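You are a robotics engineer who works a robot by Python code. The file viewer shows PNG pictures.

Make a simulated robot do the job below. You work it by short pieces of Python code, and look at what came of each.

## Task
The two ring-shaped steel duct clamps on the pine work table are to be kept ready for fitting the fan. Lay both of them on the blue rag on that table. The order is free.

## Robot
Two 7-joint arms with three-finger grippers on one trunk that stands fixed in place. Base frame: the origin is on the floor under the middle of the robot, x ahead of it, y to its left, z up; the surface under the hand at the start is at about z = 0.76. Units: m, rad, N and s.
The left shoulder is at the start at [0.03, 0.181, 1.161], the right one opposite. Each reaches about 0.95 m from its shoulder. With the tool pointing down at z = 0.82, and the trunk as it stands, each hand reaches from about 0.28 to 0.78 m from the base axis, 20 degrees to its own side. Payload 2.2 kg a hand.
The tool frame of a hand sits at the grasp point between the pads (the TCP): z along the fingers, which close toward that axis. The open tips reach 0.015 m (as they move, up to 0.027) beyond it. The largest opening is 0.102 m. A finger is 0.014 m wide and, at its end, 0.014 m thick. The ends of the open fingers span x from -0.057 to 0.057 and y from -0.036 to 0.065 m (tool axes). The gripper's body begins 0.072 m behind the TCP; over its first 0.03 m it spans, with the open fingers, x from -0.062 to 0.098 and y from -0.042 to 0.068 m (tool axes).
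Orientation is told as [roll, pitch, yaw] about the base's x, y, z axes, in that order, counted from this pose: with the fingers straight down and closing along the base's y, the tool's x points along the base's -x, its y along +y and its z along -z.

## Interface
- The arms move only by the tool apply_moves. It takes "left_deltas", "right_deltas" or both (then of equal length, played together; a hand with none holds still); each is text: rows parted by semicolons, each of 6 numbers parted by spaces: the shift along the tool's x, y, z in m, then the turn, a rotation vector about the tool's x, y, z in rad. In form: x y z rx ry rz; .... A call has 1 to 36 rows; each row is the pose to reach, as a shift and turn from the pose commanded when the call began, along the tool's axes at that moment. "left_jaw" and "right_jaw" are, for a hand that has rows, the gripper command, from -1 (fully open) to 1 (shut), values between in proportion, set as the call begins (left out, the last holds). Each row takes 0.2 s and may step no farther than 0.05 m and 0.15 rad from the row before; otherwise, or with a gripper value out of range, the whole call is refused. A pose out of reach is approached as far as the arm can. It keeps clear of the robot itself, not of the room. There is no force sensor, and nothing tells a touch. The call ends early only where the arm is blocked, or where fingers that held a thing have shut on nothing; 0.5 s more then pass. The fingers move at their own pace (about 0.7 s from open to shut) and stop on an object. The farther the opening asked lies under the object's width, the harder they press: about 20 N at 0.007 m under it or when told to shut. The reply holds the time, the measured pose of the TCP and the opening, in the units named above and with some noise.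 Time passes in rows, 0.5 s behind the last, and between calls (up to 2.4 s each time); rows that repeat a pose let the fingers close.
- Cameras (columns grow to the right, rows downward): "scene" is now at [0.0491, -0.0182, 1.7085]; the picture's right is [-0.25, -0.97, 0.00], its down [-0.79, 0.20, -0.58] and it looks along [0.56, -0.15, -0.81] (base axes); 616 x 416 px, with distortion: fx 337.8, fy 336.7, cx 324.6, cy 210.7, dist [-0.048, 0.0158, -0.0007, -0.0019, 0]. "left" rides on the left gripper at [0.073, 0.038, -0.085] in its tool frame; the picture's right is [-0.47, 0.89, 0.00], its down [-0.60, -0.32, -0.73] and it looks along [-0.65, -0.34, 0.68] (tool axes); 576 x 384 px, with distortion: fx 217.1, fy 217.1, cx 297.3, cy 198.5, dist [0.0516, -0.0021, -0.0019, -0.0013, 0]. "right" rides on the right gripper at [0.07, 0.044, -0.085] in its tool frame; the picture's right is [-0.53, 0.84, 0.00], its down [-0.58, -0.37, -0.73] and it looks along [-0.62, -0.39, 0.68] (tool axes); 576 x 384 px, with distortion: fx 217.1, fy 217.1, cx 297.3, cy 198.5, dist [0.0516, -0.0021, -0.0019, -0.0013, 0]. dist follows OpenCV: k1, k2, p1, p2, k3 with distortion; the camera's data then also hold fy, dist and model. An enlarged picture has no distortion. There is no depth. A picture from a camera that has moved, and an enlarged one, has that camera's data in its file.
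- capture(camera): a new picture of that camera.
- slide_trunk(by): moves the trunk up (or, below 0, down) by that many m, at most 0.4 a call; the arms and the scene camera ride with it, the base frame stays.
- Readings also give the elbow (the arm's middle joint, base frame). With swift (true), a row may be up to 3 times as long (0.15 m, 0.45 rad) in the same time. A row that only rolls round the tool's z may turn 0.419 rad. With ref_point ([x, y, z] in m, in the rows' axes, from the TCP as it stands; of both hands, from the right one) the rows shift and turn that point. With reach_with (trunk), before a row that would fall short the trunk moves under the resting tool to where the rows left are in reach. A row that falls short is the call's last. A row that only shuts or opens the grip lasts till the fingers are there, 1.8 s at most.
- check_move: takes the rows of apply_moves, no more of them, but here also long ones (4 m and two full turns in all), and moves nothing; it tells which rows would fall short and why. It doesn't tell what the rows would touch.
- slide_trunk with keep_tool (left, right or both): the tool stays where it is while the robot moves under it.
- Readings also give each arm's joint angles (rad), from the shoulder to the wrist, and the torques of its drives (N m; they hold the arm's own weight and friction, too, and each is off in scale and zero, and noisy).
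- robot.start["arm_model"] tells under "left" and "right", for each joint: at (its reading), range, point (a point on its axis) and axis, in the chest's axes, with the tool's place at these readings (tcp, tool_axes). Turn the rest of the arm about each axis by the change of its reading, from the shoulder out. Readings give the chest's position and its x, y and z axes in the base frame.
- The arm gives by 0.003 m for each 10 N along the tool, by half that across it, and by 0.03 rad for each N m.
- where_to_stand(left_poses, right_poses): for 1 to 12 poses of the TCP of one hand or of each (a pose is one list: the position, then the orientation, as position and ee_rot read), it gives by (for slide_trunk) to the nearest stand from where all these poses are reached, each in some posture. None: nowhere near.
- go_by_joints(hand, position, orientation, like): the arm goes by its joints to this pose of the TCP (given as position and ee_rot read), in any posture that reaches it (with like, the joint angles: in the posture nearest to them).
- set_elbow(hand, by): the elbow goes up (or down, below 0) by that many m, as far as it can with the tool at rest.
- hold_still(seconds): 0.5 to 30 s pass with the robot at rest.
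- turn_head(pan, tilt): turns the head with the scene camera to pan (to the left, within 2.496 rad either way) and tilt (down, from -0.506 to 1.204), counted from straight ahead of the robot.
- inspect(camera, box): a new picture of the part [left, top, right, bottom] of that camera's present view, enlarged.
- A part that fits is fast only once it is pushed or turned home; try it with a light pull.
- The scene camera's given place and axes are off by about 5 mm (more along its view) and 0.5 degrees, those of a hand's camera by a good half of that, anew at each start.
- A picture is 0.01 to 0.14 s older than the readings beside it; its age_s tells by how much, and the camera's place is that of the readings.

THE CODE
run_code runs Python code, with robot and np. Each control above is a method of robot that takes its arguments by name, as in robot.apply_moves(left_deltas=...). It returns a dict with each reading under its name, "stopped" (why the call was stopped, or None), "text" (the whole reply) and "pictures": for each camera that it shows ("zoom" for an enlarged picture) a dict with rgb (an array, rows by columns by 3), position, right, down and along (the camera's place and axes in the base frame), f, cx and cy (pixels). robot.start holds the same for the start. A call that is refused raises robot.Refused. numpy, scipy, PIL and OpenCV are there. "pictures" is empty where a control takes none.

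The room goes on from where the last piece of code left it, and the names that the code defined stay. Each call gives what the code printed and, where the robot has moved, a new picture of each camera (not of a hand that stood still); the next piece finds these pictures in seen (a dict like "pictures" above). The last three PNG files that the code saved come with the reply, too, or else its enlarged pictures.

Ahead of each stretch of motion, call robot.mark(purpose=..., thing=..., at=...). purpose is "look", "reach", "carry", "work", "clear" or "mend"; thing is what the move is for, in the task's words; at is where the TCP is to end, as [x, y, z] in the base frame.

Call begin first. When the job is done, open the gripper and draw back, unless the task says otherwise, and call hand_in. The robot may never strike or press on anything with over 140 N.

Request:
begin()

```text
The code runs in /workdir/runs/start0.
t: 0.0
left_position: [0.6235, 0.3239, 0.9838]
left_ee_rot: [0.0, 0.002, 0.001]
left_gripper_width: 0.0999
left_joint angles: [0.192, 0.759, -0.014, 1.375, -0.414, 0.99, 0.031]
left_joint torques: [-9.23, -23.07, -16.36, -7.03, -0.21, 0.01, -0.06]
left_elbow: [0.3095, 0.3162, 1.376]
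right_position: [0.5864, -0.2474, 1.0049]
right_ee_rot: [0.001, 0.0, -0.001]
right_gripper_width: 0.0994
right_joint angles: [0.068, 0.618, 0.068, 1.538, -0.436, 0.937, 0.197]
right_joint torques: [-7.04, -26.56, -17.65, -8.77, 0.5, -0.43, -0.02]
right_elbow: [0.2864, -0.2908, 1.4139]
trunk travel left (down, up): [-0.246, 0.294]
chest position: [0.0054, 0.001, 1.1597]
chest axes: [[1.0, -0.0004, -0.0038], [0.0004, 1.0, -0.0002], [0.0038, 0.0002, 1.0]]
head pan, tilt: [-0.251, 0.949]
at 0 s; pictures: scene, right, left
```

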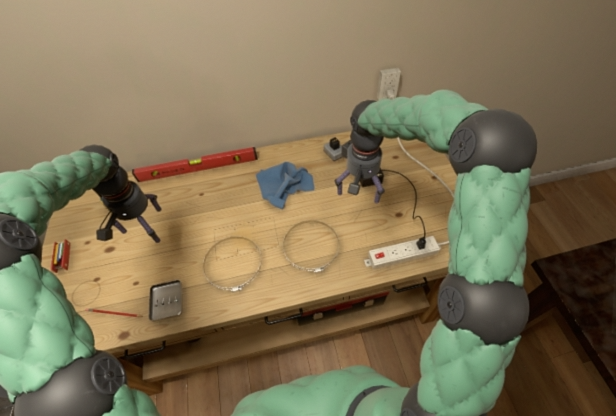

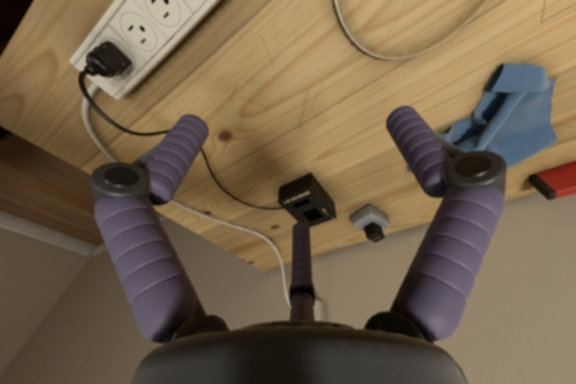

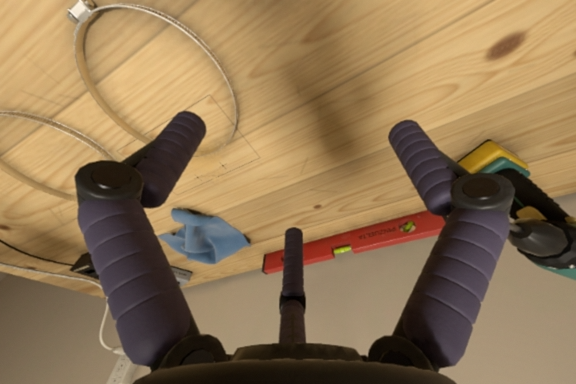

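```python
import cv2
from PIL import Image
S=robot.start
print(S.keys())
for k,p in S['pictures'].items():
    print(k,{a:(b if a!='rgb' else b.shape) for a,b in p.items()})
print(S['arm_model'])
z1=robot.inspect(camera='scene',box=[190,200,360,310])
z2=robot.inspect(camera='scene',box=[235,145,335,220])
z3=robot.inspect(camera='scene',box=[120,120,460,330])
for z in (z1,z2,z3):
    print({a:(b if a!='rgb' else b.shape) for a,b in z['pictures']['zoom'].items()})
```

```text
dict_keys(['stopped', 'text', 't', 'left_position', 'left_ee_rot', 'left_gripper_width', 'left_joint angles', 'left_joint torques', 'left_elbow', 'right_position', 'right_ee_rot', 'right_gripper_width', 'right_joint angles', 'right_joint torques', 'right_elbow', 'trunk travel left (down, up)', 'chest position', 'chest axes', 'head pan, tilt', 'pictures', 'arm_model'])
scene {'position': array([ 0.0491, -0.0182,  1.7085]), 'right': array([-0.2486, -0.9686,  0.0012]), 'down': array([-0.7893,  0.2019, -0.5798]), 'along': array([ 0.5614, -0.1451, -0.8148]), 'f': 337.8, 'cx': 324.6, 'cy': 210.7, 'fy': 336.7, 'dist': array([-0.048 ,  0.0158, -0.0007, -0.0019,  0.    ]), 'model': 'radial', 'age_s': 0.032, 'rgb': (416, 616, 3)}
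right {'position': array([ 0.5166, -0.2042,  1.0902]), 'right': array([ 5.347e-01,  8.450e-01, -6.000e-04]), 'down': array([ 0.5774, -0.3647,  0.7305]), 'along': array([ 0.617 , -0.3909, -0.6829]), 'f': 217.1, 'cx': 297.3, 'cy': 198.5, 'fy': 217.1, 'dist': array([ 0.0516, -0.0021, -0.0019, -0.0013,  0.    ]), 'model': 'radial', 'age_s': 0.046, 'rgb': (384, 576, 3)}
left {'position': array([0.5476, 0.3627, 1.0686]), 'right': array([ 4.653e-01,  8.852e-01, -6.000e-04]), 'down': array([ 0.6042, -0.3171,  0.731 ]), 'along': array([ 0.6469, -0.3405, -0.6824]), 'f': 217.1, 'cx': 297.3, 'cy': 198.5, 'fy': 217.1, 'dist': array([ 0.0516, -0.0021, -0.0019, -0.0013,  0.    ]), 'model': 'radial', 'age_s': 0.041, 'rgb': (384, 576, 3)}
{'left': {'at': [0.19234, 0.75957, -0.01379, 1.37497, -0.41382, 0.9896, 0.03089], 'range': [[-2.25147, 2.25147], [-1.46608, 2.05949], [-0.45379, 1.65806], [0.03491, 2.56563], [-2.86234, 2.86234], [-2.00713, 2.00713], [-3.00197, 3.00197]], 'point': [[0.0261, 0.1236, -0.1559], [0.0255, 0.181, 0.0015], [0.1516, 0.2506, 0.121], [0.3034, 0.3168, 0.2164], [0.4155, 0.3286, 0.1855], [0.6127, 0.3224, 0.0578], [0.6132, 0.3225, -0.0122]], 'axis': [[-0.0036, 0.3427, 0.9395], [-0.1899, 0.9221, -0.3371], [-0.1899, 0.9221, -0.3371], [-0.1899, 0.9221, -0.3371], [-0.8389, 0.026, 0.5436], [0.0312, 0.9995, 0.0004], [-0.0065, -0.0002, 1.0]], 'slides': [False, False, False, False, False, False, False], 'tcp': [0.6142, 0.3225, -0.1707], 'tool_axes': [[-1.0, 0.0004, -0.0065], [0.0004, 1.0, 0.0002], [0.0065, 0.0002, -1.0]]}, 'right': {'at': [0.06772, 0.61715, 0.06842, 1.53798, -0.4372, 0.93811, 0.1967], 'range': [[-2.25147, 2.25147], [-1.46608, 2.05949], [-0.45379, 1.65806], [0.03491, 2.56563], [-2.86234, 2.86234], [-2.00713, 2.00713], [-3.00197, 3.00197]], 'point': [[0.0261,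 -0.124, -0.1559], [0.0255, -0.1815, 0.0014], [0.1331, -0.2408, 0.1427], [0.2803, -0.2916, 0.2533], [0.3911, -0.286, 0.2165], [0.5779, -0.2489, 0.0788], [0.5784, -0.2488, 0.0088]], 'axis': [[0.0036, 0.3431, -0.9393], [0.0664, 0.9371, 0.3426], [0.0664, 0.9371, 0.3426], [0.0664, 0.9371, 0.3426], [0.7949, 0.1579, -0.5859], [-0.1952, 0.9808, -0.0005], [0.0067, 0.0008, -1.0]], 'slides': [False, False, False, False, False, False, False], 'tcp': [0.5794, -0.2487, -0.1497], 'tool_axes': [[-1.0, 0.0003, -0.0067], [0.0003, 1.0, 0.0008], [0.0067, 0.0008, -1.0]]}}
{'position': array([ 0.0491, -0.0182,  1.7085]), 'right': array([-0.2486, -0.9686,  0.0012]), 'down': array([-0.7893,  0.2019, -0.5798]), 'along': array([ 0.5614, -0.1451, -0.8148]), 'f': 1213.6, 'cx': 487.8, 'cy': 46.9, 'age_s': 0.032, 'rgb': (417, 616, 3)}
{'position': array([ 0.0491, -0.0182,  1.7085]), 'right': array([-0.2486, -0.9686,  0.0012]), 'down': array([-0.7893,  0.2019, -0.5798]), 'along': array([ 0.5614, -0.1451, -0.8148]), 'f': 1865.0, 'cx': 527.1, 'cy': 365.1, 'age_s': 0.032, 'rgb': (417, 616, 3)}
{'position': array([ 0.0491, -0.0182,  1.7085]), 'right': array([-0.2486, -0.9686,  0.0012]), 'down': array([-0.7893,  0.2019, -0.5798]), 'along': array([ 0.5614, -0.1451, -0.8148]), 'f': 601.8, 'cx': 370.6, 'cy': 181.9, 'age_s': 0.032, 'rgb': (417, 616, 3)}
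at 0 s; pictures: 002_zoom.png, 003_zoom.png, 004_zoom.png
```

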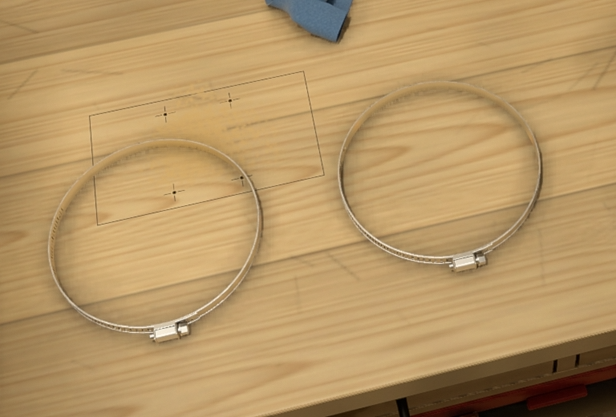

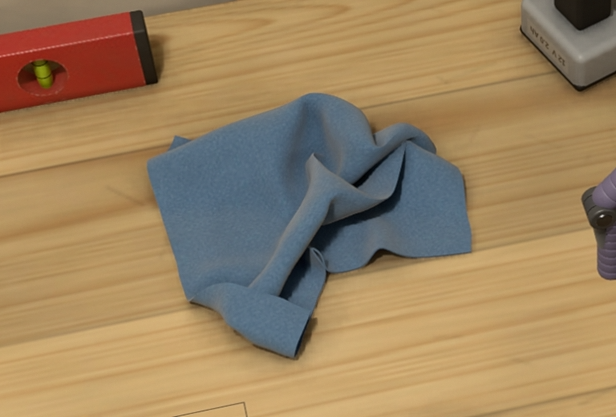

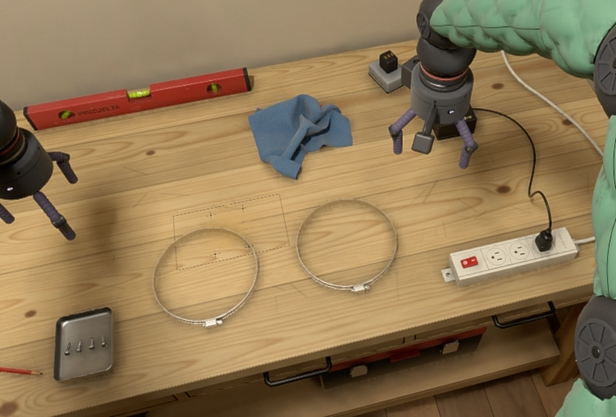

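```python
def ray(p,u,v):
    if 'dist' in p:
        K=np.array([[p['f'],0,p['cx']],[0,p.get('fy',p['f']),p['cy']],[0,0,1]])
        x,y=cv2.undistortPoints(np.array([[[u,v]]],float),K,np.array(p['dist']))[0,0]
    else:
        x,y=(u-p['cx'])/p['f'],(v-p['cy'])/p['f']
    d=p['right']*x+p['down']*y+p['along']
    return np.array(p['position']),d/np.linalg.norm(d)
def onz(p,u,v,z=0.76):
    o,d=ray(p,u,v); return o+d*(z-o[2])/d[2]
def proj(p,P):
    P=np.atleast_2d(P)-p['position']
    X=np.c_[P@p['right'],P@p['down'],P@p['along']]
    K=np.array([[p['f'],0,p['cx']],[0,p.get('fy',p['f']),p['cy']],[0,0,1]])
    return cv2.projectPoints(X,np.zeros(3),np.zeros(3),K,np.array(p.get('dist',np.zeros(5)),float))[0][:,0]
def tri(*obs):
    A=np.zeros((3,3));b=np.zeros(3);R=[]
    for p,u,v in obs:
        o,d=ray(p,u,v);M=np.eye(3)-np.outer(d,d);A+=M;b+=M@o;R.append((o,M))
    X=np.linalg.solve(A,b)
    return X,[np.linalg.norm(M@(X-o)) for o,M in R]
def circ(P):
    P=np.array(P)[:,:2]
    A=np.c_[2*P,np.ones(len(P))];s=np.linalg.lstsq(A,(P**2).sum(1),rcond=None)[0]
    r=np.sqrt(s[2]+s[0]**2+s[1]**2);return s[:2],r,np.linalg.norm(P-s[:2],axis=1)-r
np.set_printoptions(precision=4,suppress=True)
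Z1=z1['pictures']['zoom'];Z2=z2['pictures']['zoom'];Z3=z3['pictures']['zoom']
A=[(49,250),(72,186),(120,148),(165,139),(220,152),(252,185),(262,225),(245,272),(210,305),(130,327),(80,309)]
B=[(339,170),(355,122),(395,90),(440,80),(490,92),(526,125),(541,170),(525,215),(495,242),(430,257),(380,242),(350,210)]
for L in (A,B): print(circ([onz(Z1,u,v,0.772) for u,v in L]))
print('housing',onz(Z1,170,331,0.77),onz(Z1,467,262,0.77))
for u,v in [(148,161),(175,136),(310,94),(365,115),(410,125),(461,168),(472,252),(385,255),(328,272),(297,358),(245,342),(190,300),(312,155)]:
    print((u,v),onz(Z2,u,v))
zr=robot.inspect(camera='right',box=[420,50,576,180])['pictures']['zoom']
zl=robot.inspect(camera='left',box=[145,190,265,280])['pictures']['zoom']
zl2=robot.inspect(camera='left',box=[30,0,270,170])['pictures']['zoom']
```

```text
(array([0.5802, 0.1378]), np.float64(0.08955261495814093), array([-0.0003,  0.0001,  0.0017, -0.0003, -0.0014, -0.0011,  0.0011,
        0.0011, -0.0002, -0.0003, -0.0005]))
(array([ 0.5809, -0.1117]), np.float64(0.08943444405390989), array([-0.0006,  0.0001,  0.0007,  0.0009, -0.0003, -0.0017,  0.0005,
        0.0004,  0.0004,  0.0001,  0.0004, -0.0008]))
housing [0.4851 0.1356 0.77  ] [ 0.4846 -0.113   0.77  ]
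(148, 161) [0.9304 0.0193 0.76  ]
(175, 136) [ 0.9485 -0.0017  0.76  ]
(310, 94) [ 0.9644 -0.0983  0.76  ]
(365, 115) [ 0.9355 -0.1314  0.76  ]
(410, 125) [ 0.9187 -0.1595  0.76  ]
(461, 168) [ 0.8718 -0.1845  0.76  ]
(472, 252) [ 0.7992 -0.1748  0.76  ]
(385, 255) [ 0.8108 -0.1193  0.76  ]
(328, 272) [ 0.8062 -0.0807  0.76  ]
(297, 358) [ 0.7436 -0.049   0.76  ]
(245, 342) [ 0.7639 -0.0195  0.76  ]
(190, 300) [0.8056 0.0092 0.76  ]
(312, 155) [ 0.9082 -0.0892  0.76  ]
at 0 s; pictures: 005_zoom.png, 006_zoom.png, 007_zoom.png
```

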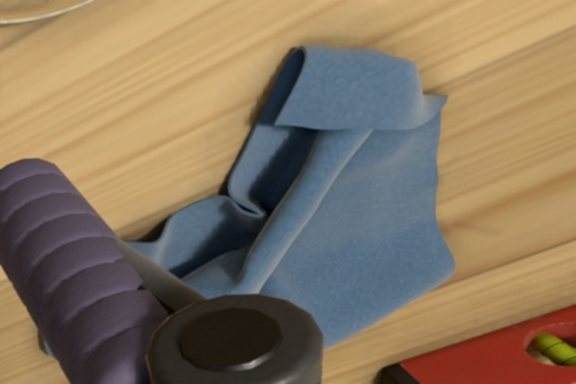

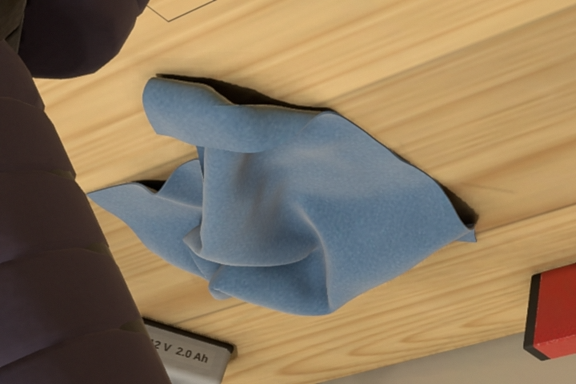

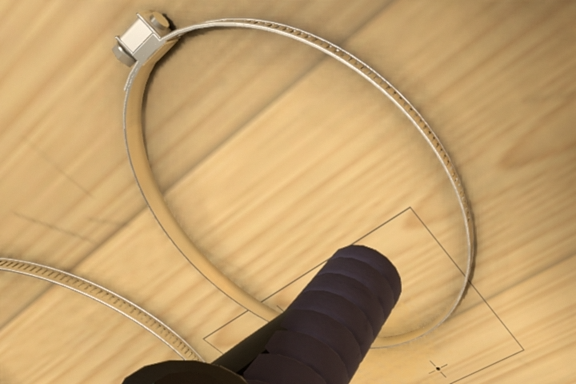

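```python
print('table',tri((Z1,89,115),(zl2,523,350)),tri((Z1,98,225),(zl2,410,207)),tri((Z1,324,175),(zl2,204,339)),tri((Z1,165,114),(zl2,438,369)),sep='\n')
print('rag')
print(tri((Z2,472,252),(zl,87,194)))
print(tri((Z2,148,161),(zl,474,231),(zr,455,270)))
print('peak',tri((Z2,312,155),(zl,183,238)))
print('fold corner',tri((Z2,190,300),(zl,330,112),(zr,447,97)))
print('fold tip',tri((Z2,297,358),(zl,157,76),(zr,300,47)))
print('fold corner2',tri((Z2,309,309),(zl,157,133),(zr,274,124)))
print('back hump',tri((Z2,310,96),(zl,329,312)))
print('housing',tri((Z1,167,331),(zl2,141,40)))
for h in ('left','right'):
  for x in (0.75,0.8,0.85):
    try: print(h,x,robot.where_to_stand(**{h+'_poses':[[x,0.0 if h=='left' else -0.17,0.80,0,0,0]]})['text'])
    except Exception as e: print(e)
robot.inspect(camera='scene',box=[200,230,270,300]);robot.inspect(camera='scene',box=[275,212,350,282]);robot.inspect(camera='scene',box=[320,130,410,215])
```

```text
table
(array([0.7274, 0.1913, 0.7462]), [np.float64(0.001227355192139963), np.float64(0.0012273551921400622)])
(array([0.6064, 0.1915, 0.7483]), [np.float64(0.0029378447501688804), np.float64(0.0029378447501690994)])
(array([ 0.6052, -0.0102,  0.753 ]), [np.float64(0.0016653706435823172), np.float64(0.001665370643582255)])
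(array([0.7096, 0.1221, 0.7485]), [np.float64(0.0009726151676172256), np.float64(0.0009726151676170411)])
rag
(array([ 0.805 , -0.176 ,  0.7529]), [np.float64(0.00014140992862556468), np.float64(0.00014140992862538162)])
(array([0.9154, 0.0286, 0.7748]), [np.float64(0.009966004043958174), np.float64(0.005656884476581807), np.float64(0.008128069457381553)])
peak (array([ 0.8343, -0.0853,  0.8131]), [np.float64(0.01915514463795462), np.float64(0.019155144637954872)])
fold corner (array([0.8027, 0.0178, 0.7632]), [np.float64(0.008736408645660564), np.float64(0.004370319523620471), np.float64(0.006469294881402642)])
fold tip (array([ 0.7412, -0.0404,  0.7622]), [np.float64(0.008498047045869967), np.float64(0.0038833674617248922), np.float64(0.006646469006472139)])
fold corner2 (array([ 0.7634, -0.0561,  0.7779]), [np.float64(0.006602777441848883), np.float64(0.0026562037308058557), np.float64(0.005416011858868495)])
back hump (array([ 0.938 , -0.0953,  0.788 ]), [np.float64(0.0017788934628960634), np.float64(0.001778893462896297)])
housing (array([0.486 , 0.141 , 0.7628]), [np.float64(0.003401056165606016), np.float64(0.003401056165606058)])
left 0.75 by: None
left 0.8 by: None
left 0.85 by: None
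right 0.75 by: None
right 0.8 by: None
right 0.85 by: None
at 0 s; pictures: scene, 014_zoom.png, 015_zoom.png, 016_zoom.png
```

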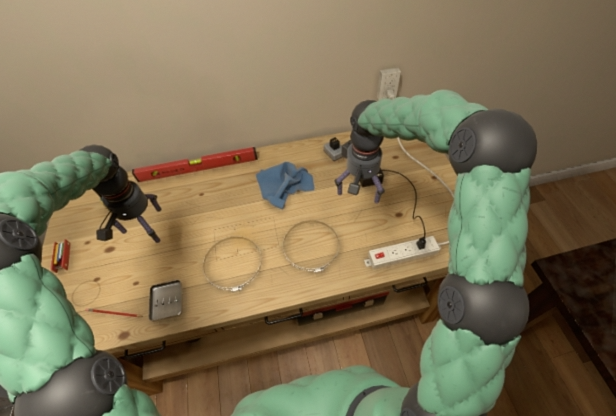

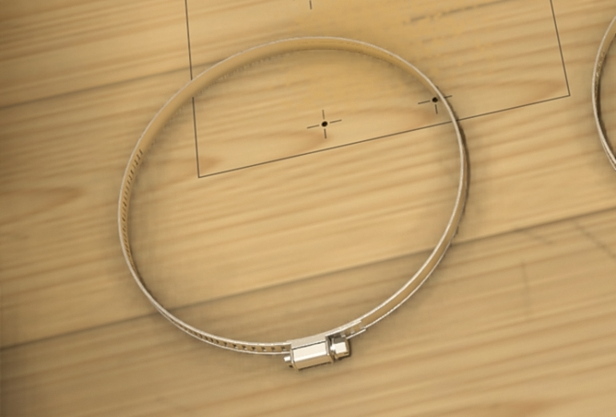

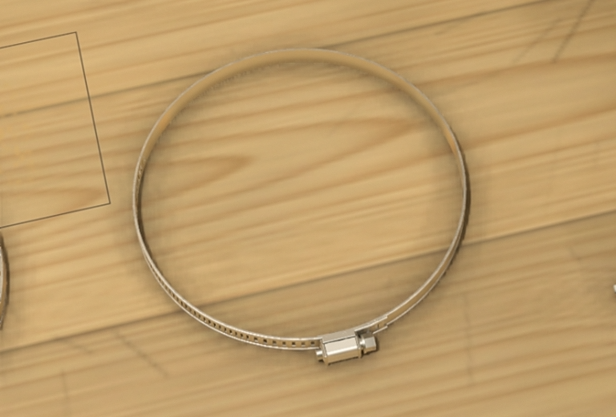

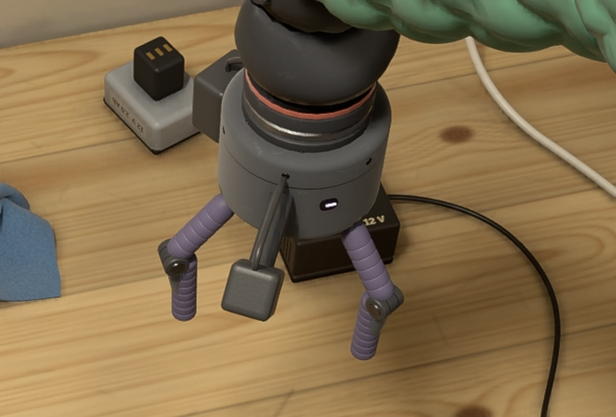

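```python
from scipy.spatial.transform import Rotation as Rot, Slerp
R0=np.diag([-1.,1,-1])
def Rm(rpy): return Rot.from_euler('xyz',rpy).as_matrix()@R0
def row(p0,r0,p,r):
    return np.r_[r0.T@(np.array(p)-p0),Rot.from_matrix(r0.T@r).as_rotvec()]
def txt(rows): return '; '.join(' '.join('%.5f'%v for v in r) for r in rows)
for h,pts in (('right',[(0.76,-0.09),(0.775,-0.09),(0.49,0.138),(0.49,-0.11)]),('left',[(0.765,-0.05),(0.78,-0.05)])):
  for x,y in pts:
    for pitch in (0,-0.1,-0.15,-0.2,-0.25,-0.3,-0.35,-0.4):
        t=robot.where_to_stand(**{h+'_poses':[[x,y,0.80,0,pitch,0]]})['text']
        print(h,x,y,pitch,t)
        if 'by: 0' in t and t.strip().endswith('0.0'): break
def ortho(p,x0,x1,y0,y1,z,res=0.0005):
    xs=np.arange(x1,x0,-res);ys=np.arange(y1,y0,-res)
    X,Y=np.meshgrid(xs,ys,indexing='ij')
    P=np.c_[X.ravel(),Y.ravel(),np.full(X.size,z)]-p['position']
    w=P@p['along'];u=(P@p['right'])/w*p['f']+p['cx'];v=(P@p['down'])/w*p['f']+p['cy']
    return cv2.remap(p['rgb'],u.reshape(X.shape).astype('f4'),v.reshape(X.shape).astype('f4'),cv2.INTER_CUBIC)
ims=[ortho(p,0.70,1.0,-0.22,0.07,0.753) for p in (Z2,zr,zl)]
Image.fromarray(np.hstack(ims)).save('o.png')
```

```text
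right 0.76 -0.09 0 by: None
right 0.76 -0.09 -0.1 by: None
right 0.76 -0.09 -0.15 by: None
right 0.76 -0.09 -0.2 by: None
right 0.76 -0.09 -0.25 by: -0.1
right 0.76 -0.09 -0.3 by: -0.1
right 0.76 -0.09 -0.35 by: -0.1
right 0.76 -0.09 -0.4 by: -0.1
right 0.775 -0.09 0 by: None
right 0.775 -0.09 -0.1 by: None
right 0.775 -0.09 -0.15 by: None
right 0.775 -0.09 -0.2 by: None
right 0.775 -0.09 -0.25 by: None
right 0.775 -0.09 -0.3 by: -0.1
right 0.775 -0.09 -0.35 by: -0.1
right 0.775 -0.09 -0.4 by: -0.1
right 0.49 0.138 0 by: 0.0
right 0.49 -0.11 0 by: 0.0
left 0.765 -0.05 0 by: None
left 0.765 -0.05 -0.1 by: None
left 0.765 -0.05 -0.15 by: None
left 0.765 -0.05 -0.2 by: None
left 0.765 -0.05 -0.25 by: None
left 0.765 -0.05 -0.3 by: None
left 0.765 -0.05 -0.35 by: None
left 0.765 -0.05 -0.4 by: -0.1
left 0.78 -0.05 0 by: None
left 0.78 -0.05 -0.1 by: None
left 0.78 -0.05 -0.15 by: None
left 0.78 -0.05 -0.2 by: None
left 0.78 -0.05 -0.25 by: None
left 0.78 -0.05 -0.3 by: None
left 0.78 -0.05 -0.35 by: None
left 0.78 -0.05 -0.4 by: None
at 0 s; pictures: scene, o.png
```

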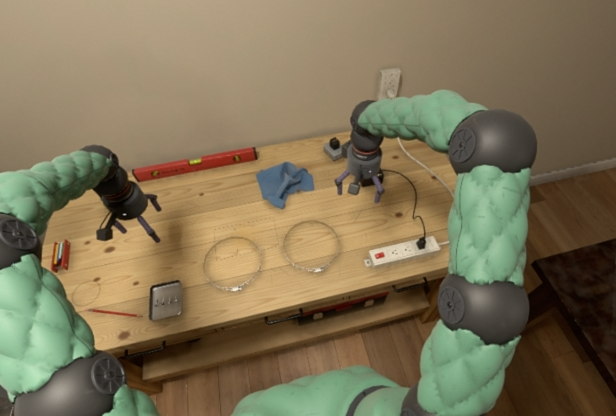

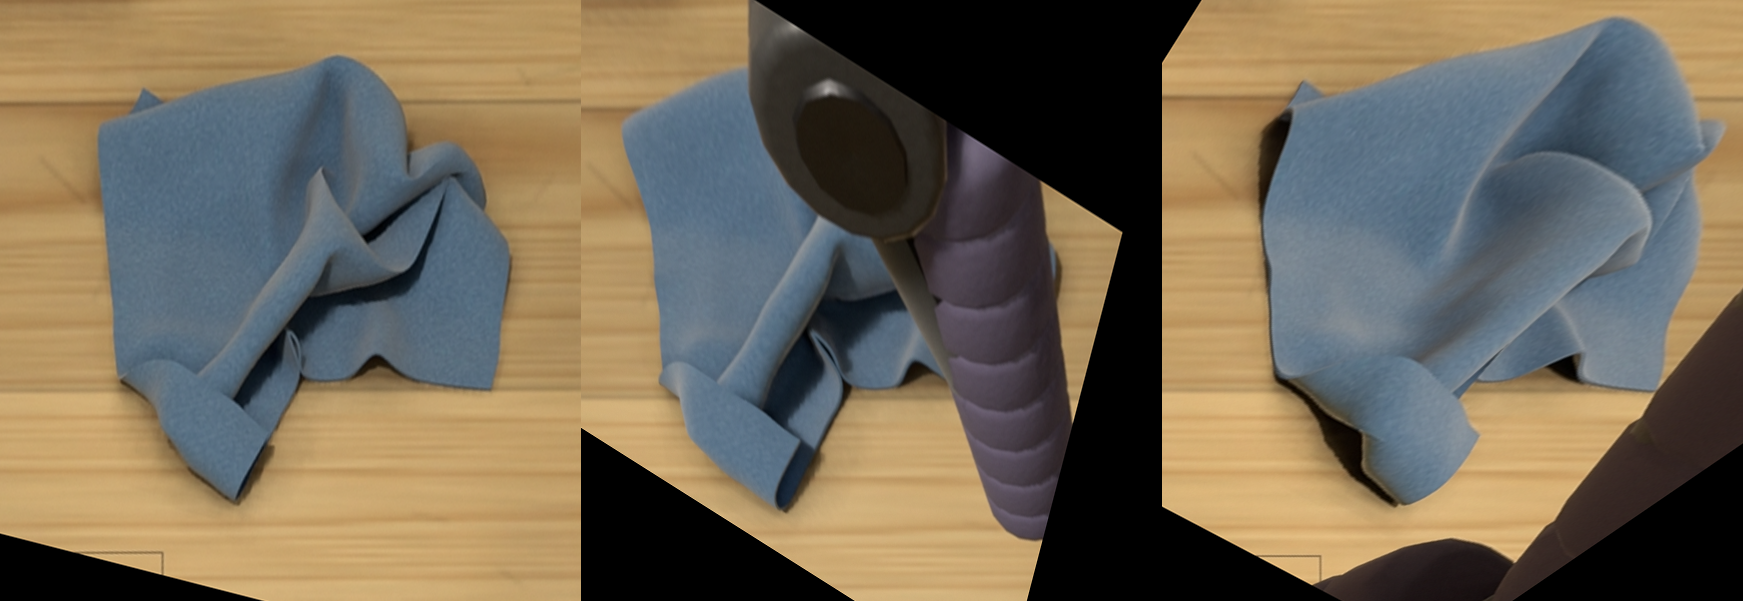

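```python
def tiles(cam,box,nx,ny):
    l,t,r,b=box;out=[]
    for i in range(nx):
        for j in range(ny):
            bx=[int(l+(r-l)*i/nx),int(t+(b-t)*j/ny),int(l+(r-l)*(i+1)/nx),int(t+(b-t)*(j+1)/ny)]
            out.append(robot.inspect(camera=cam,box=bx)['pictures']['zoom'])
    return out
def mosaic(T,f):
    xs=[(-p['cx']/p['f'],(p['rgb'].shape[1]-p['cx'])/p['f']) for p in T];ys=[(-p['cy']/p['f'],(p['rgb'].shape[0]-p['cy'])/p['f']) for p in T]
    x0,x1,y0,y1=np.min(xs),np.max(xs),np.min(ys),np.max(ys)
    W,H=int((x1-x0)*f),int((y1-y0)*f);cx,cy=-x0*f,-y0*f
    acc=np.zeros((H,W,3),'f4');ws=np.zeros((H,W),'f4')
    for p in T:
        s=f/p['f'];M=np.array([[s,0,cx-s*p['cx']],[0,s,cy-s*p['cy']]])
        im=p['rgb'].astype('f4')
        if s<0.8: im=cv2.GaussianBlur(im,(0,0),0.4/s)
        h,w=im.shape[:2];wt=np.outer(np.minimum(np.arange(h),np.arange(h)[::-1]),np.minimum(np.arange(w),np.arange(w)[::-1])).astype('f4')+1e-3
        ww=cv2.warpAffine(wt,M,(W,H));acc+=cv2.warpAffine(im,M,(W,H),borderMode=cv2.BORDER_REPLICATE)*ww[...,None];ws+=ww
    q={k:np.mean([p[k] for p in T],0) for k in ('position','right','down','along')}
    q.update(f=f,cx=cx,cy=cy,rgb=(acc/np.maximum(ws,1e-9)[...,None]).clip(0,255).astype('u1'));return q
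MS=mosaic(tiles('scene',[60,120,460,340],4,3),1500)
MR=mosaic(tiles('right',[0,0,576,288],4,3),700)
ML=mosaic(tiles('left',[0,0,576,288],4,3),700)
for n,p in (('s',MS),('r',MR),('l',ML)):
    Image.fromarray(ortho(p,0.38,1.08,-0.65,0.55,0.757,0.001)).save('o_%s.png'%n)
```

```text
at 0 s; pictures: o_s.png, o_r.png, o_l.png
```

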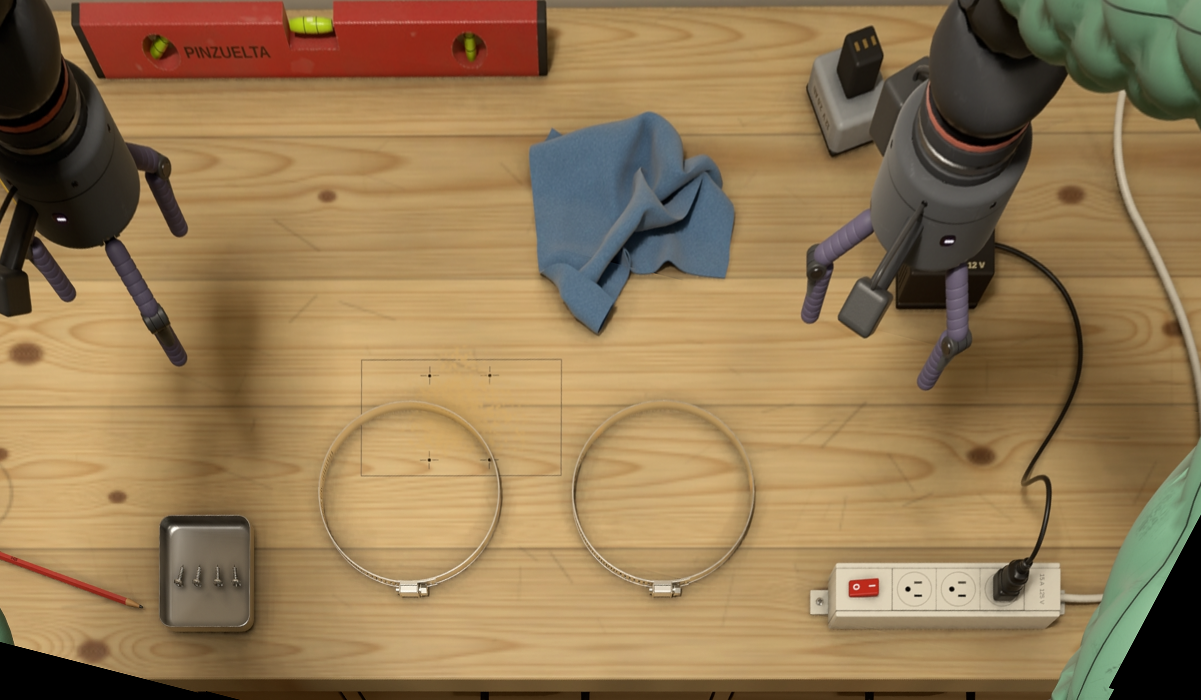

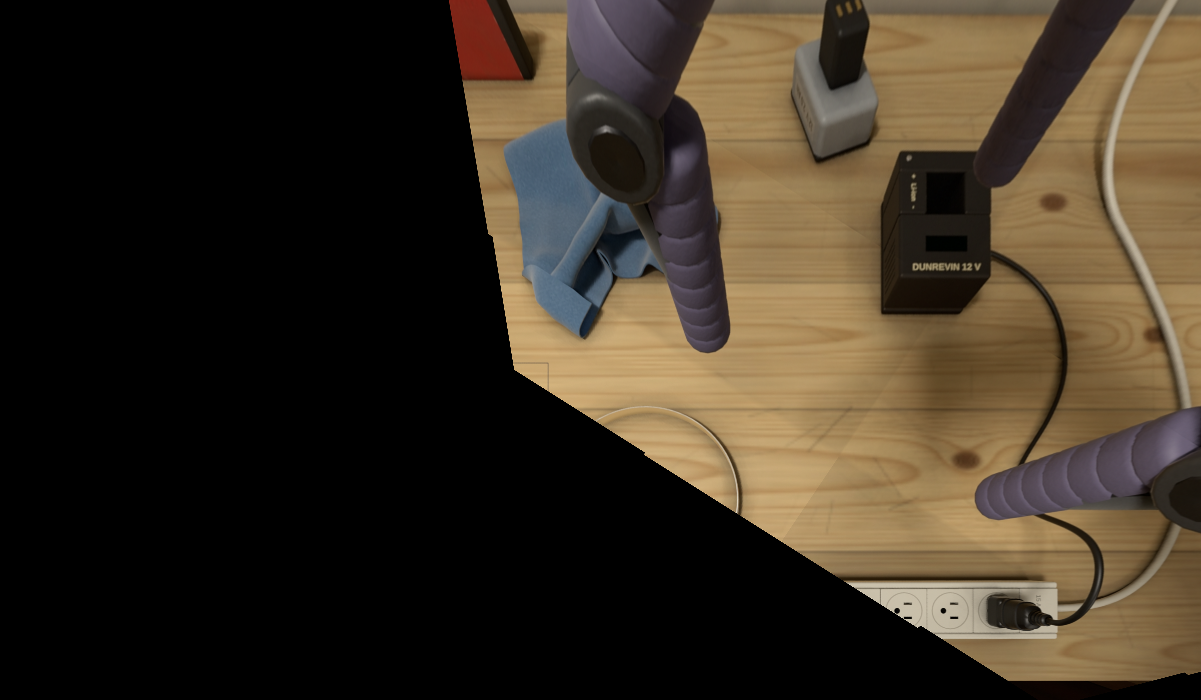

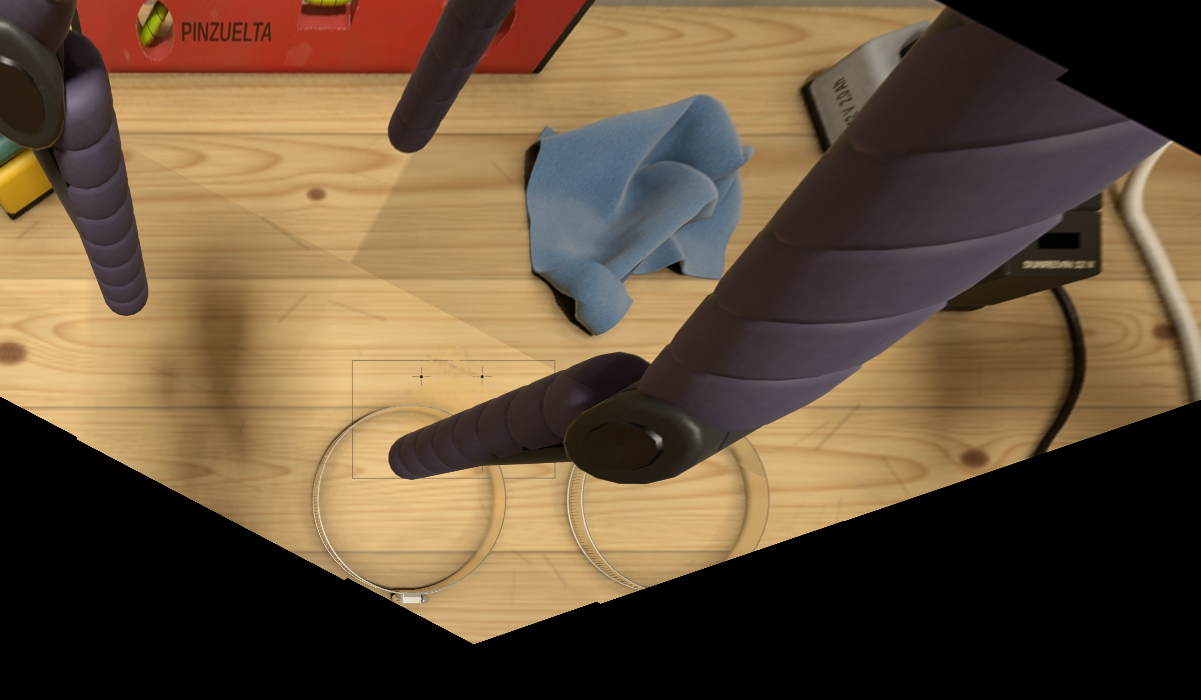

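```python
from scipy.optimize import least_squares
cams={'s':MS,'r':MR,'l':ML}
O={n:cv2.cvtColor(ortho(p,0.38,1.08,-0.65,0.55,0.757,0.0005),cv2.COLOR_RGB2GRAY).astype('f4') for n,p in cams.items()}
O={n:cv2.GaussianBlur(o,(0,0),1.5)-cv2.GaussianBlur(o,(0,0),15) for n,o in O.items()}
F=[dict(s=(327,196),l=(316,194)),dict(s=(38,354),l=(22,353)),dict(s=(361,360),l=(352,360)),dict(s=(561,360),r=(548,363),l=(554,361)),dict(s=(361,475),l=(352,478)),dict(s=(429,375),l=(421,376)),dict(s=(489,375),l=(482,376)),dict(s=(981,456),r=(965,460),l=(974,458)),dict(s=(1070,194),r=(1053,202)),dict(s=(310,305),l=(301,306)),dict(s=(850,418),r=(835,422)),dict(s=(560,565),l=(553,568)),dict(s=(848,510),r=(833,513))]
obs=[]
for i,f_ in enumerate(F):
    u,v=f_['s'];w=28;T=O['s'][2*v-w:2*v+w+1,2*u-w:2*u+w+1]
    for n,(a,b) in f_.items():
        if n!='s':
            m=8;I=O[n][2*b-w-m:2*b+w+m+1,2*a-w-m:2*a+w+m+1];r=cv2.matchTemplate(I,T,cv2.TM_CCOEFF_NORMED);_,mx,_,loc=cv2.minMaxLoc(r)
            print(i,n,round(mx,2),(loc[0]-m)/2,(loc[1]-m)/2,end=' | ')
            if mx>0.7: a,b=a+(loc[0]-m)/2,b+(loc[1]-m)/2
        obs.append((i,n,proj(cams[n],np.array([1.08-0.001*b,0.55-0.001*a,0.757]))[0]))
def adj(p,d):
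    q=dict(p);B=np.c_[p['right'],p['down'],p['along']];q['position']=p['position']+B@d[:3];B2=B@Rot.from_rotvec(d[3:]).as_matrix()
    q['right'],q['down'],q['along']=B2.T;return q
sig={'s':np.r_[0.004,0.004,0.008,[0.007]*3],'r':np.r_[0.002,0.002,0.004,[0.004]*3],'l':np.r_[0.002,0.002,0.004,[0.004]*3]}
def res(x):
    D=dict(zip('srl',x[:18].reshape(3,6)));z=x[18];P=x[19:].reshape(-1,2);C={n:adj(cams[n],D[n]) for n in D}
    r=[(proj(C[n],np.r_[P[i],z])[0]-uv)/cams[n]['f']/0.001 for i,n,uv in obs]
    return np.r_[np.ravel(r),np.ravel([D[n]/sig[n] for n in D])]
x0=np.r_[np.zeros(18),0.757,np.ravel([[1.08-0.001*f_['s'][1],0.55-0.001*f_['s'][0]] for f_ in F])]
so=least_squares(res,x0,x_scale=0.005);sd=np.sqrt(np.diag(np.linalg.inv(so.jac.T@so.jac)))
print();print(so.cost,so.x[:18].reshape(3,6),so.x[18],sd[18],sd[19:25])
D=dict(zip('srl',so.x[:18].reshape(3,6)));ZT=so.x[18]
aZ1,aZ2,azr,azl,azl2=adj(Z1,D['s']),adj(Z2,D['s']),adj(zr,D['r']),adj(zl,D['l']),adj(zl2,D['l'])
for L in (A,B): print(circ([onz(aZ1,u,v,ZT+0.012) for u,v in L])[:2])
print(tri((aZ2,472,252),(azl,87,194)))
print(tri((aZ2,148,161),(azl,468,229),(azr,455,270)))
print('peak',tri((aZ2,312,155),(azl,260,266)))
print('fold corner',tri((aZ2,190,300),(azl,330,112),(azr,447,97)))
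print('fold tip',tri((aZ2,297,358),(azl,152,80),(azr,300,47)))
print('fold corner2',tri((aZ2,309,309),(azl,157,133),(azr,274,124)))
print('back hump',tri((aZ2,310,96),(azl,329,312)))
print('housing',tri((aZ1,167,331),(azl2,141,40)))
ims=[ortho(p,0.70,1.0,-0.22,0.07,ZT) for p in (aZ2,azr,azl)]
Image.fromarray(np.hstack(ims)).save('o.png')
Image.fromarray(robot.inspect(camera='left',box=[50,0,146,64])['pictures']['zoom']['rgb']).save('h.png')
```

```text
0 l 1.0 0.0 0.0 | 1 l 1.0 -0.5 0.5 | 2 l 0.98 0.0 0.5 | 3 r 0.61 0.0 0.5 | 3 l 0.34 0.5 0.5 | 4 l 0.96 0.5 -0.5 | 5 l 0.98 -0.5 0.0 | 6 l 0.95 -0.5 0.0 | 7 r 0.99 1.0 0.0 | 7 l 0.84 0.0 -0.5 | 8 r 1.0 -1.0 -0.5 | 9 l 0.99 -1.5 -1.5 | 10 r 0.99 1.5 0.0 | 11 l 0.97 1.5 0.5 | 12 r 0.99 1.5 1.0 | 
2.8135857856764157 [[-0.0002  0.0007  0.0016 -0.0028 -0.0097  0.0022]
 [ 0.0001  0.0011 -0.0019 -0.0027  0.0001 -0.0009]
 [-0.0001 -0.0009  0.0017 -0.0009 -0.0037 -0.0001]] 0.7613467865641036 0.002919711924812842 [0.0032 0.0021 0.0027 0.0029 0.0025 0.0019]
(array([0.5786, 0.1486]), np.float64(0.08945746955191654))
(array([ 0.5789, -0.1002]), np.float64(0.08899357408198727))
(array([ 0.7963, -0.162 ,  0.7615]), [np.float64(0.0003525268021778695), np.float64(0.0003525268021777022)])
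(array([0.9099, 0.0324, 0.7784]), [np.float64(0.002085157905317758), np.float64(0.0009357388437986281), np.float64(0.0023202643193333547)])
peak (array([ 0.8646, -0.0743,  0.8011]), [np.float64(0.0032061599970885507), np.float64(0.00320615999708837)])
fold corner (array([0.8009, 0.0229, 0.765 ]), [np.float64(0.001991421786031411), np.float64(0.0010513294823495515), np.float64(0.00136919306006158)])
fold tip (array([ 0.7385, -0.0358,  0.7662]), [np.float64(0.0014631252430289958), np.float64(0.0011318525119316447), np.float64(0.0010106592714086305)])
fold corner2 (array([ 0.7618, -0.0508,  0.7795]), [np.float64(0.000956899276780521), np.float64(0.0003145090045929772), np.float64(0.0006584651770396514)])
back hump (array([ 0.9254, -0.0824,  0.797 ]), [np.float64(0.0006388316491677366), np.float64(0.0006388316491676546)])
housing (array([0.4851, 0.1486, 0.7698]), [np.float64(8.348777350034794e-05), np.float64(8.348777350035454e-05)])
at 0 s; pictures: o.png, h.png
```

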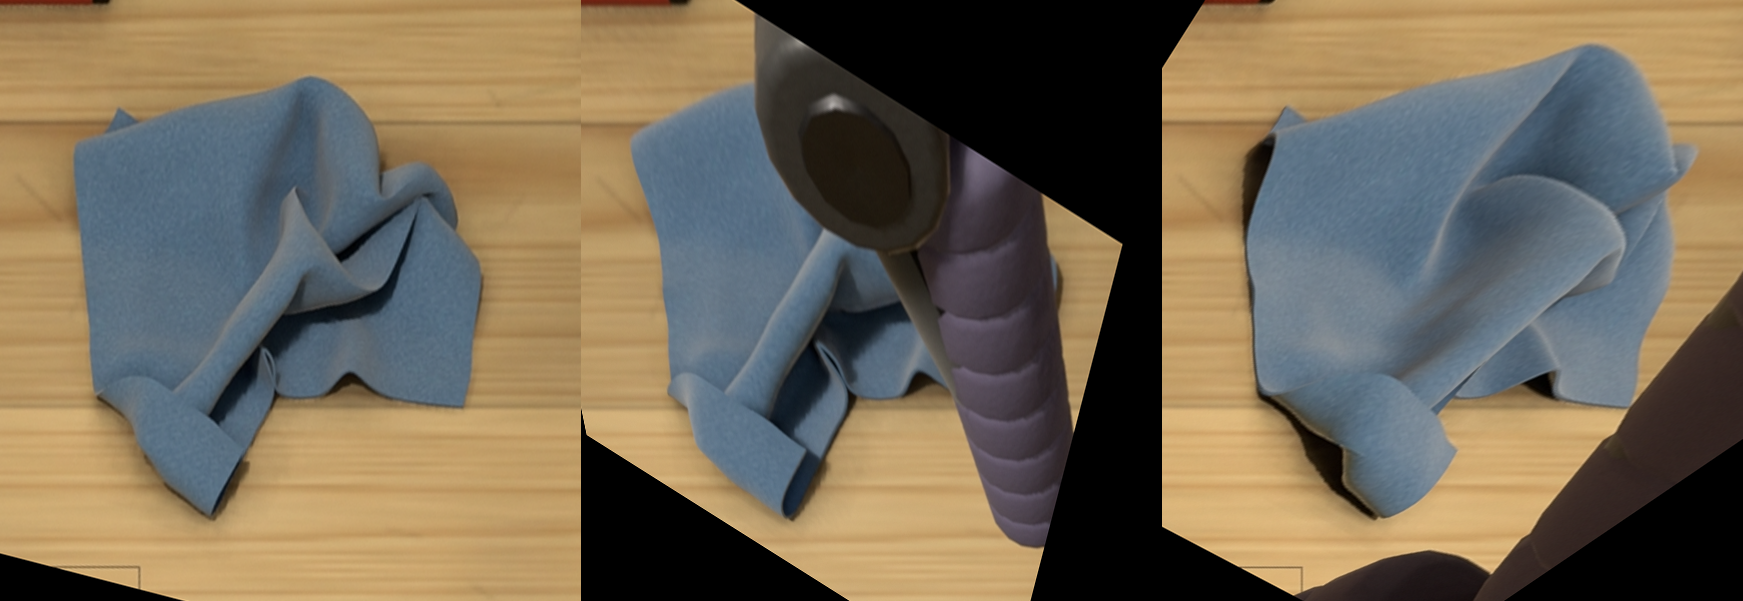

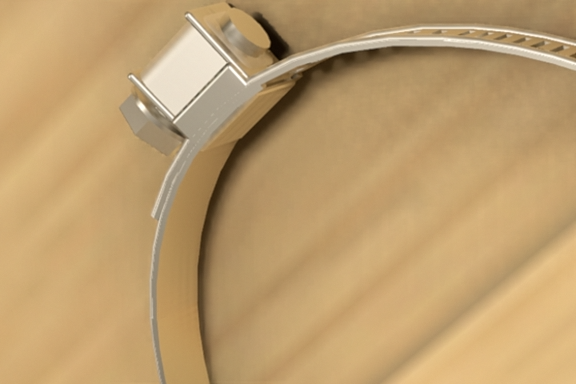

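```python
def Rg(az,lean):  # ring direction az, forward lean; one finger outside the housing, two inside the band
    return Rot.from_euler('z',az).as_matrix()@Rot.from_euler('y',-lean).as_matrix()@Rot.from_euler('z',-np.pi/6).as_matrix()@R0
pc=np.array(S['right_position']);rc=Rm([0,0,0])
for x in (0.752,0.762):
  for lean in (0.05,0.1,0.15,0.2,0.25):
    rows=[row(pc,rc,[0.49,-0.10,0.79],Rg(0,0)),row(pc,rc,[x-0.01,-0.077,0.85],Rg(0.12,lean)),row(pc,rc,[x,-0.077,0.805],Rg(0.12,lean))]
    print(x,lean,robot.check_move(right_deltas=txt(rows))['text'])
print(robot.check_move(right_deltas=txt([row(pc,rc,[0.49,0.149,0.785],Rg(0,0))]))['text'])
f1=robot.inspect(camera='right',box=[90,100,240,210])['pictures']['zoom'];f2=robot.inspect(camera='right',box=[370,95,520,205])['pictures']['zoom'];f3=robot.inspect(camera='scene',box=[90,180,180,250])['pictures']['zoom']
```

```text
0.752 0.05 every row is in reach
0.752 0.1 every row is in reach
0.752 0.15 every row is in reach
0.752 0.2 every row is in reach
0.752 0.25 every row is in reach
0.762 0.05 right hand would fall short: row 3 (row 3: the arm is stretched; short by 0.033 m and 0.0 rad; no clear posture reaches the last pose from here; it does with the tool turned by [0.192, -0.489, 0.0] rad about the base axes; with reach_with the robot looks for a place from which the rows are in reach)
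0.762 0.1 every row is in reach
0.762 0.15 every row is in reach
0.762 0.2 every row is in reach
0.762 0.25 every row is in reach
every row is in reach
at 0 s; pictures: scene, 101_zoom.png, 102_zoom.png, 103_zoom.png
```

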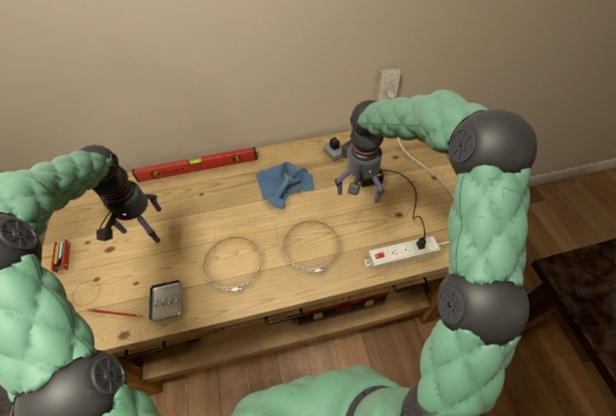

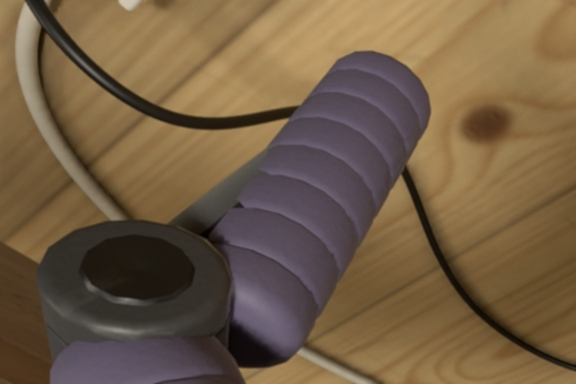

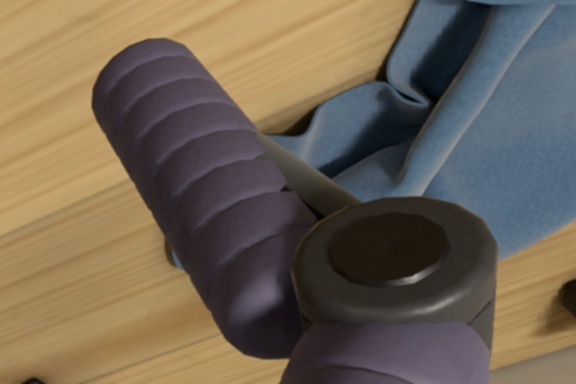

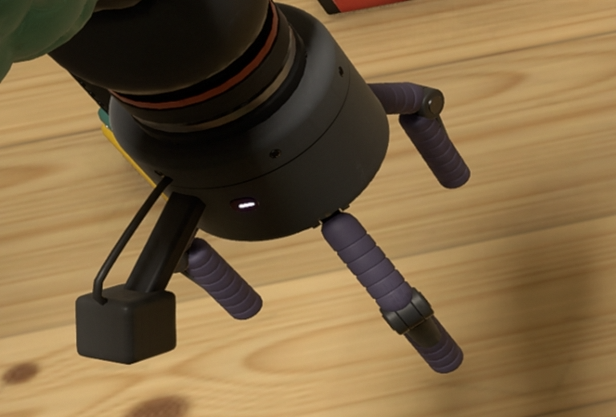

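```python
from scipy.interpolate import BPoly
cur={'p':np.array(S['right_position']),'r':Rm([0,0,0])}
def plan(ctrl,r1,n,hold=0,rspan=(0,1)):
    C=np.array([cur['p']]+[np.array(c,float) for c in ctrl]);bp=BPoly(C[:,None,:],[0,1]);tt=np.linspace(0,1,400);Q=bp(tt)
    s=np.r_[0,np.cumsum(np.linalg.norm(np.diff(Q,axis=0),axis=1))];s=s/s[-1] if s[-1]>1e-9 else tt
    sl=Slerp([0,1],Rot.from_matrix([cur['r'],r1]));out=[]
    for k in range(1,n+1):
        u=k/n;e=0.25*u+0.75*(3*u*u-2*u**3)
        out.append((bp(np.interp(e,s,tt)),sl(np.clip((e-rspan[0])/(rspan[1]-rspan[0]),0,1)).as_matrix()))
    return out+[out[-1]]*hold
def rows_of(path): return txt([row(cur['p'],cur['r'],p,r) for p,r in path])
def go(path,jaw=None):
    kw={} if jaw is None else {'right_jaw':jaw}
    o=robot.apply_moves(right_deltas=rows_of(path),**kw)
    cur['p'],cur['r']=path[-1]
    print({k:o[k] for k in ('stopped','t','right_position','right_ee_rot','right_gripper_width','right_joint angles','right_joint torques','right_elbow','chest position')})
    print('cmd',cur['p'],Rot.from_matrix(cur['r']@R0.T).as_euler('xyz'))
    return o
tgt=[0.4915,-0.1005,0.83]
robot.mark(purpose='reach',thing='right steel duct clamp',at=tgt)
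o=go(plan([[0.50,-0.11,0.93],tgt],Rg(0,0),9),jaw=0.1)
```

```text
{'stopped': None, 't': 3.1, 'right_position': [0.4926, -0.1008, 0.8306], 'right_ee_rot': [-0.004, 0.003, -0.524], 'right_gripper_width': 0.044, 'right_joint angles': [-0.091, 0.698, 0.421, 1.67, -0.771, 0.515, 1.321], 'right_joint torques': [-7.64, -25.31, -16.22, -5.03, 0.56, -0.33, 0.04], 'right_elbow': [0.3342, -0.2234, 1.3483], 'chest position': [0.0051, 0.0015, 1.1597]}
cmd [ 0.4915 -0.1005  0.83  ] [ 0.      0.     -0.5236]
at 3 s; pictures: scene, right
```

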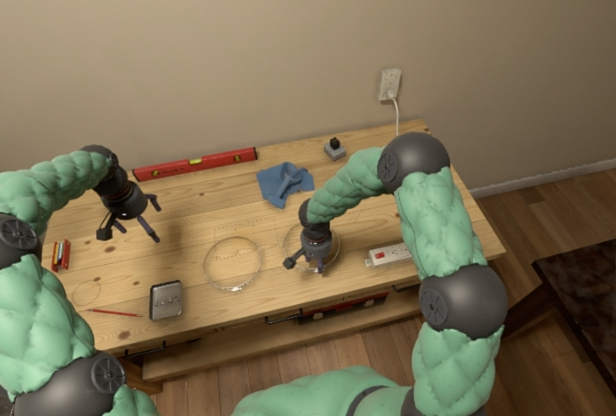

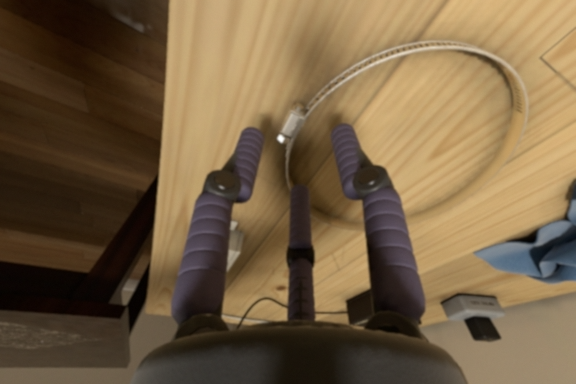

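```python
H1=robot.inspect(camera='right',box=[215,85,385,205])['pictures']['zoom']
MR2=mosaic(tiles('right',[144,0,576,288],3,3),700)
SZ=robot.inspect(camera='scene',box=[270,220,360,290])['pictures']['zoom']
LZ=robot.inspect(camera='left',box=[0,60,180,260])['pictures']['zoom']
def draw(p,PL,name,col=(255,0,0)):
    im=p['rgb'].copy()
    for P in PL:
        uv=proj(p,np.array(P));cv2.polylines(im,[(uv*16).astype(np.int32)],False,col,1,cv2.LINE_AA,4)
    if name: Image.fromarray(im).save(name)
    return im
def ring(c,r,z,n=90):
    t=np.linspace(0,2*np.pi,n);return np.c_[c[0]+r*np.cos(t),c[1]+r*np.sin(t),np.full(n,z)]
def tips(p,r,w,ext,rad=0.007):
    return [p+ring(((w/2+0.007)*np.cos(a),(w/2+0.007)*np.sin(a)),rad,ext,24)@r.T for a in np.radians([90,210,330])]
pm=np.array(o['right_position']);rm=Rm(o['right_ee_rot'])
aH1=adj(H1,D['r'])
i1=draw(aH1,tips(pm,rm,0.044,0.026)+[ring((0.5789,-0.1002),0.089,ZT+0.012),ring((0.5789,-0.1002),0.089,ZT)],None)
Image.fromarray(np.hstack([H1['rgb'],i1])).save('a.png')
Image.fromarray(np.hstack([ortho(adj(MR2,D['r']),0.39,0.85,-0.45,0.03,ZT,0.0006),ortho(adj(MS,D['s']),0.39,0.85,-0.45,0.03,ZT,0.0006)])).save('b.png')
Image.fromarray(np.hstack([SZ['rgb'][:384],LZ['rgb'][:384]])).save('c.png')
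print(H1['position'],MR2['position'],H1['along'],MR2['along'])
```

```text
[ 0.4532 -0.0266  0.9167] [ 0.4532 -0.0266  0.9167] [ 0.3368 -0.6492 -0.682 ] [ 0.3368 -0.6492 -0.682 ]
at 3 s; pictures: a.png, b.png, c.png
```

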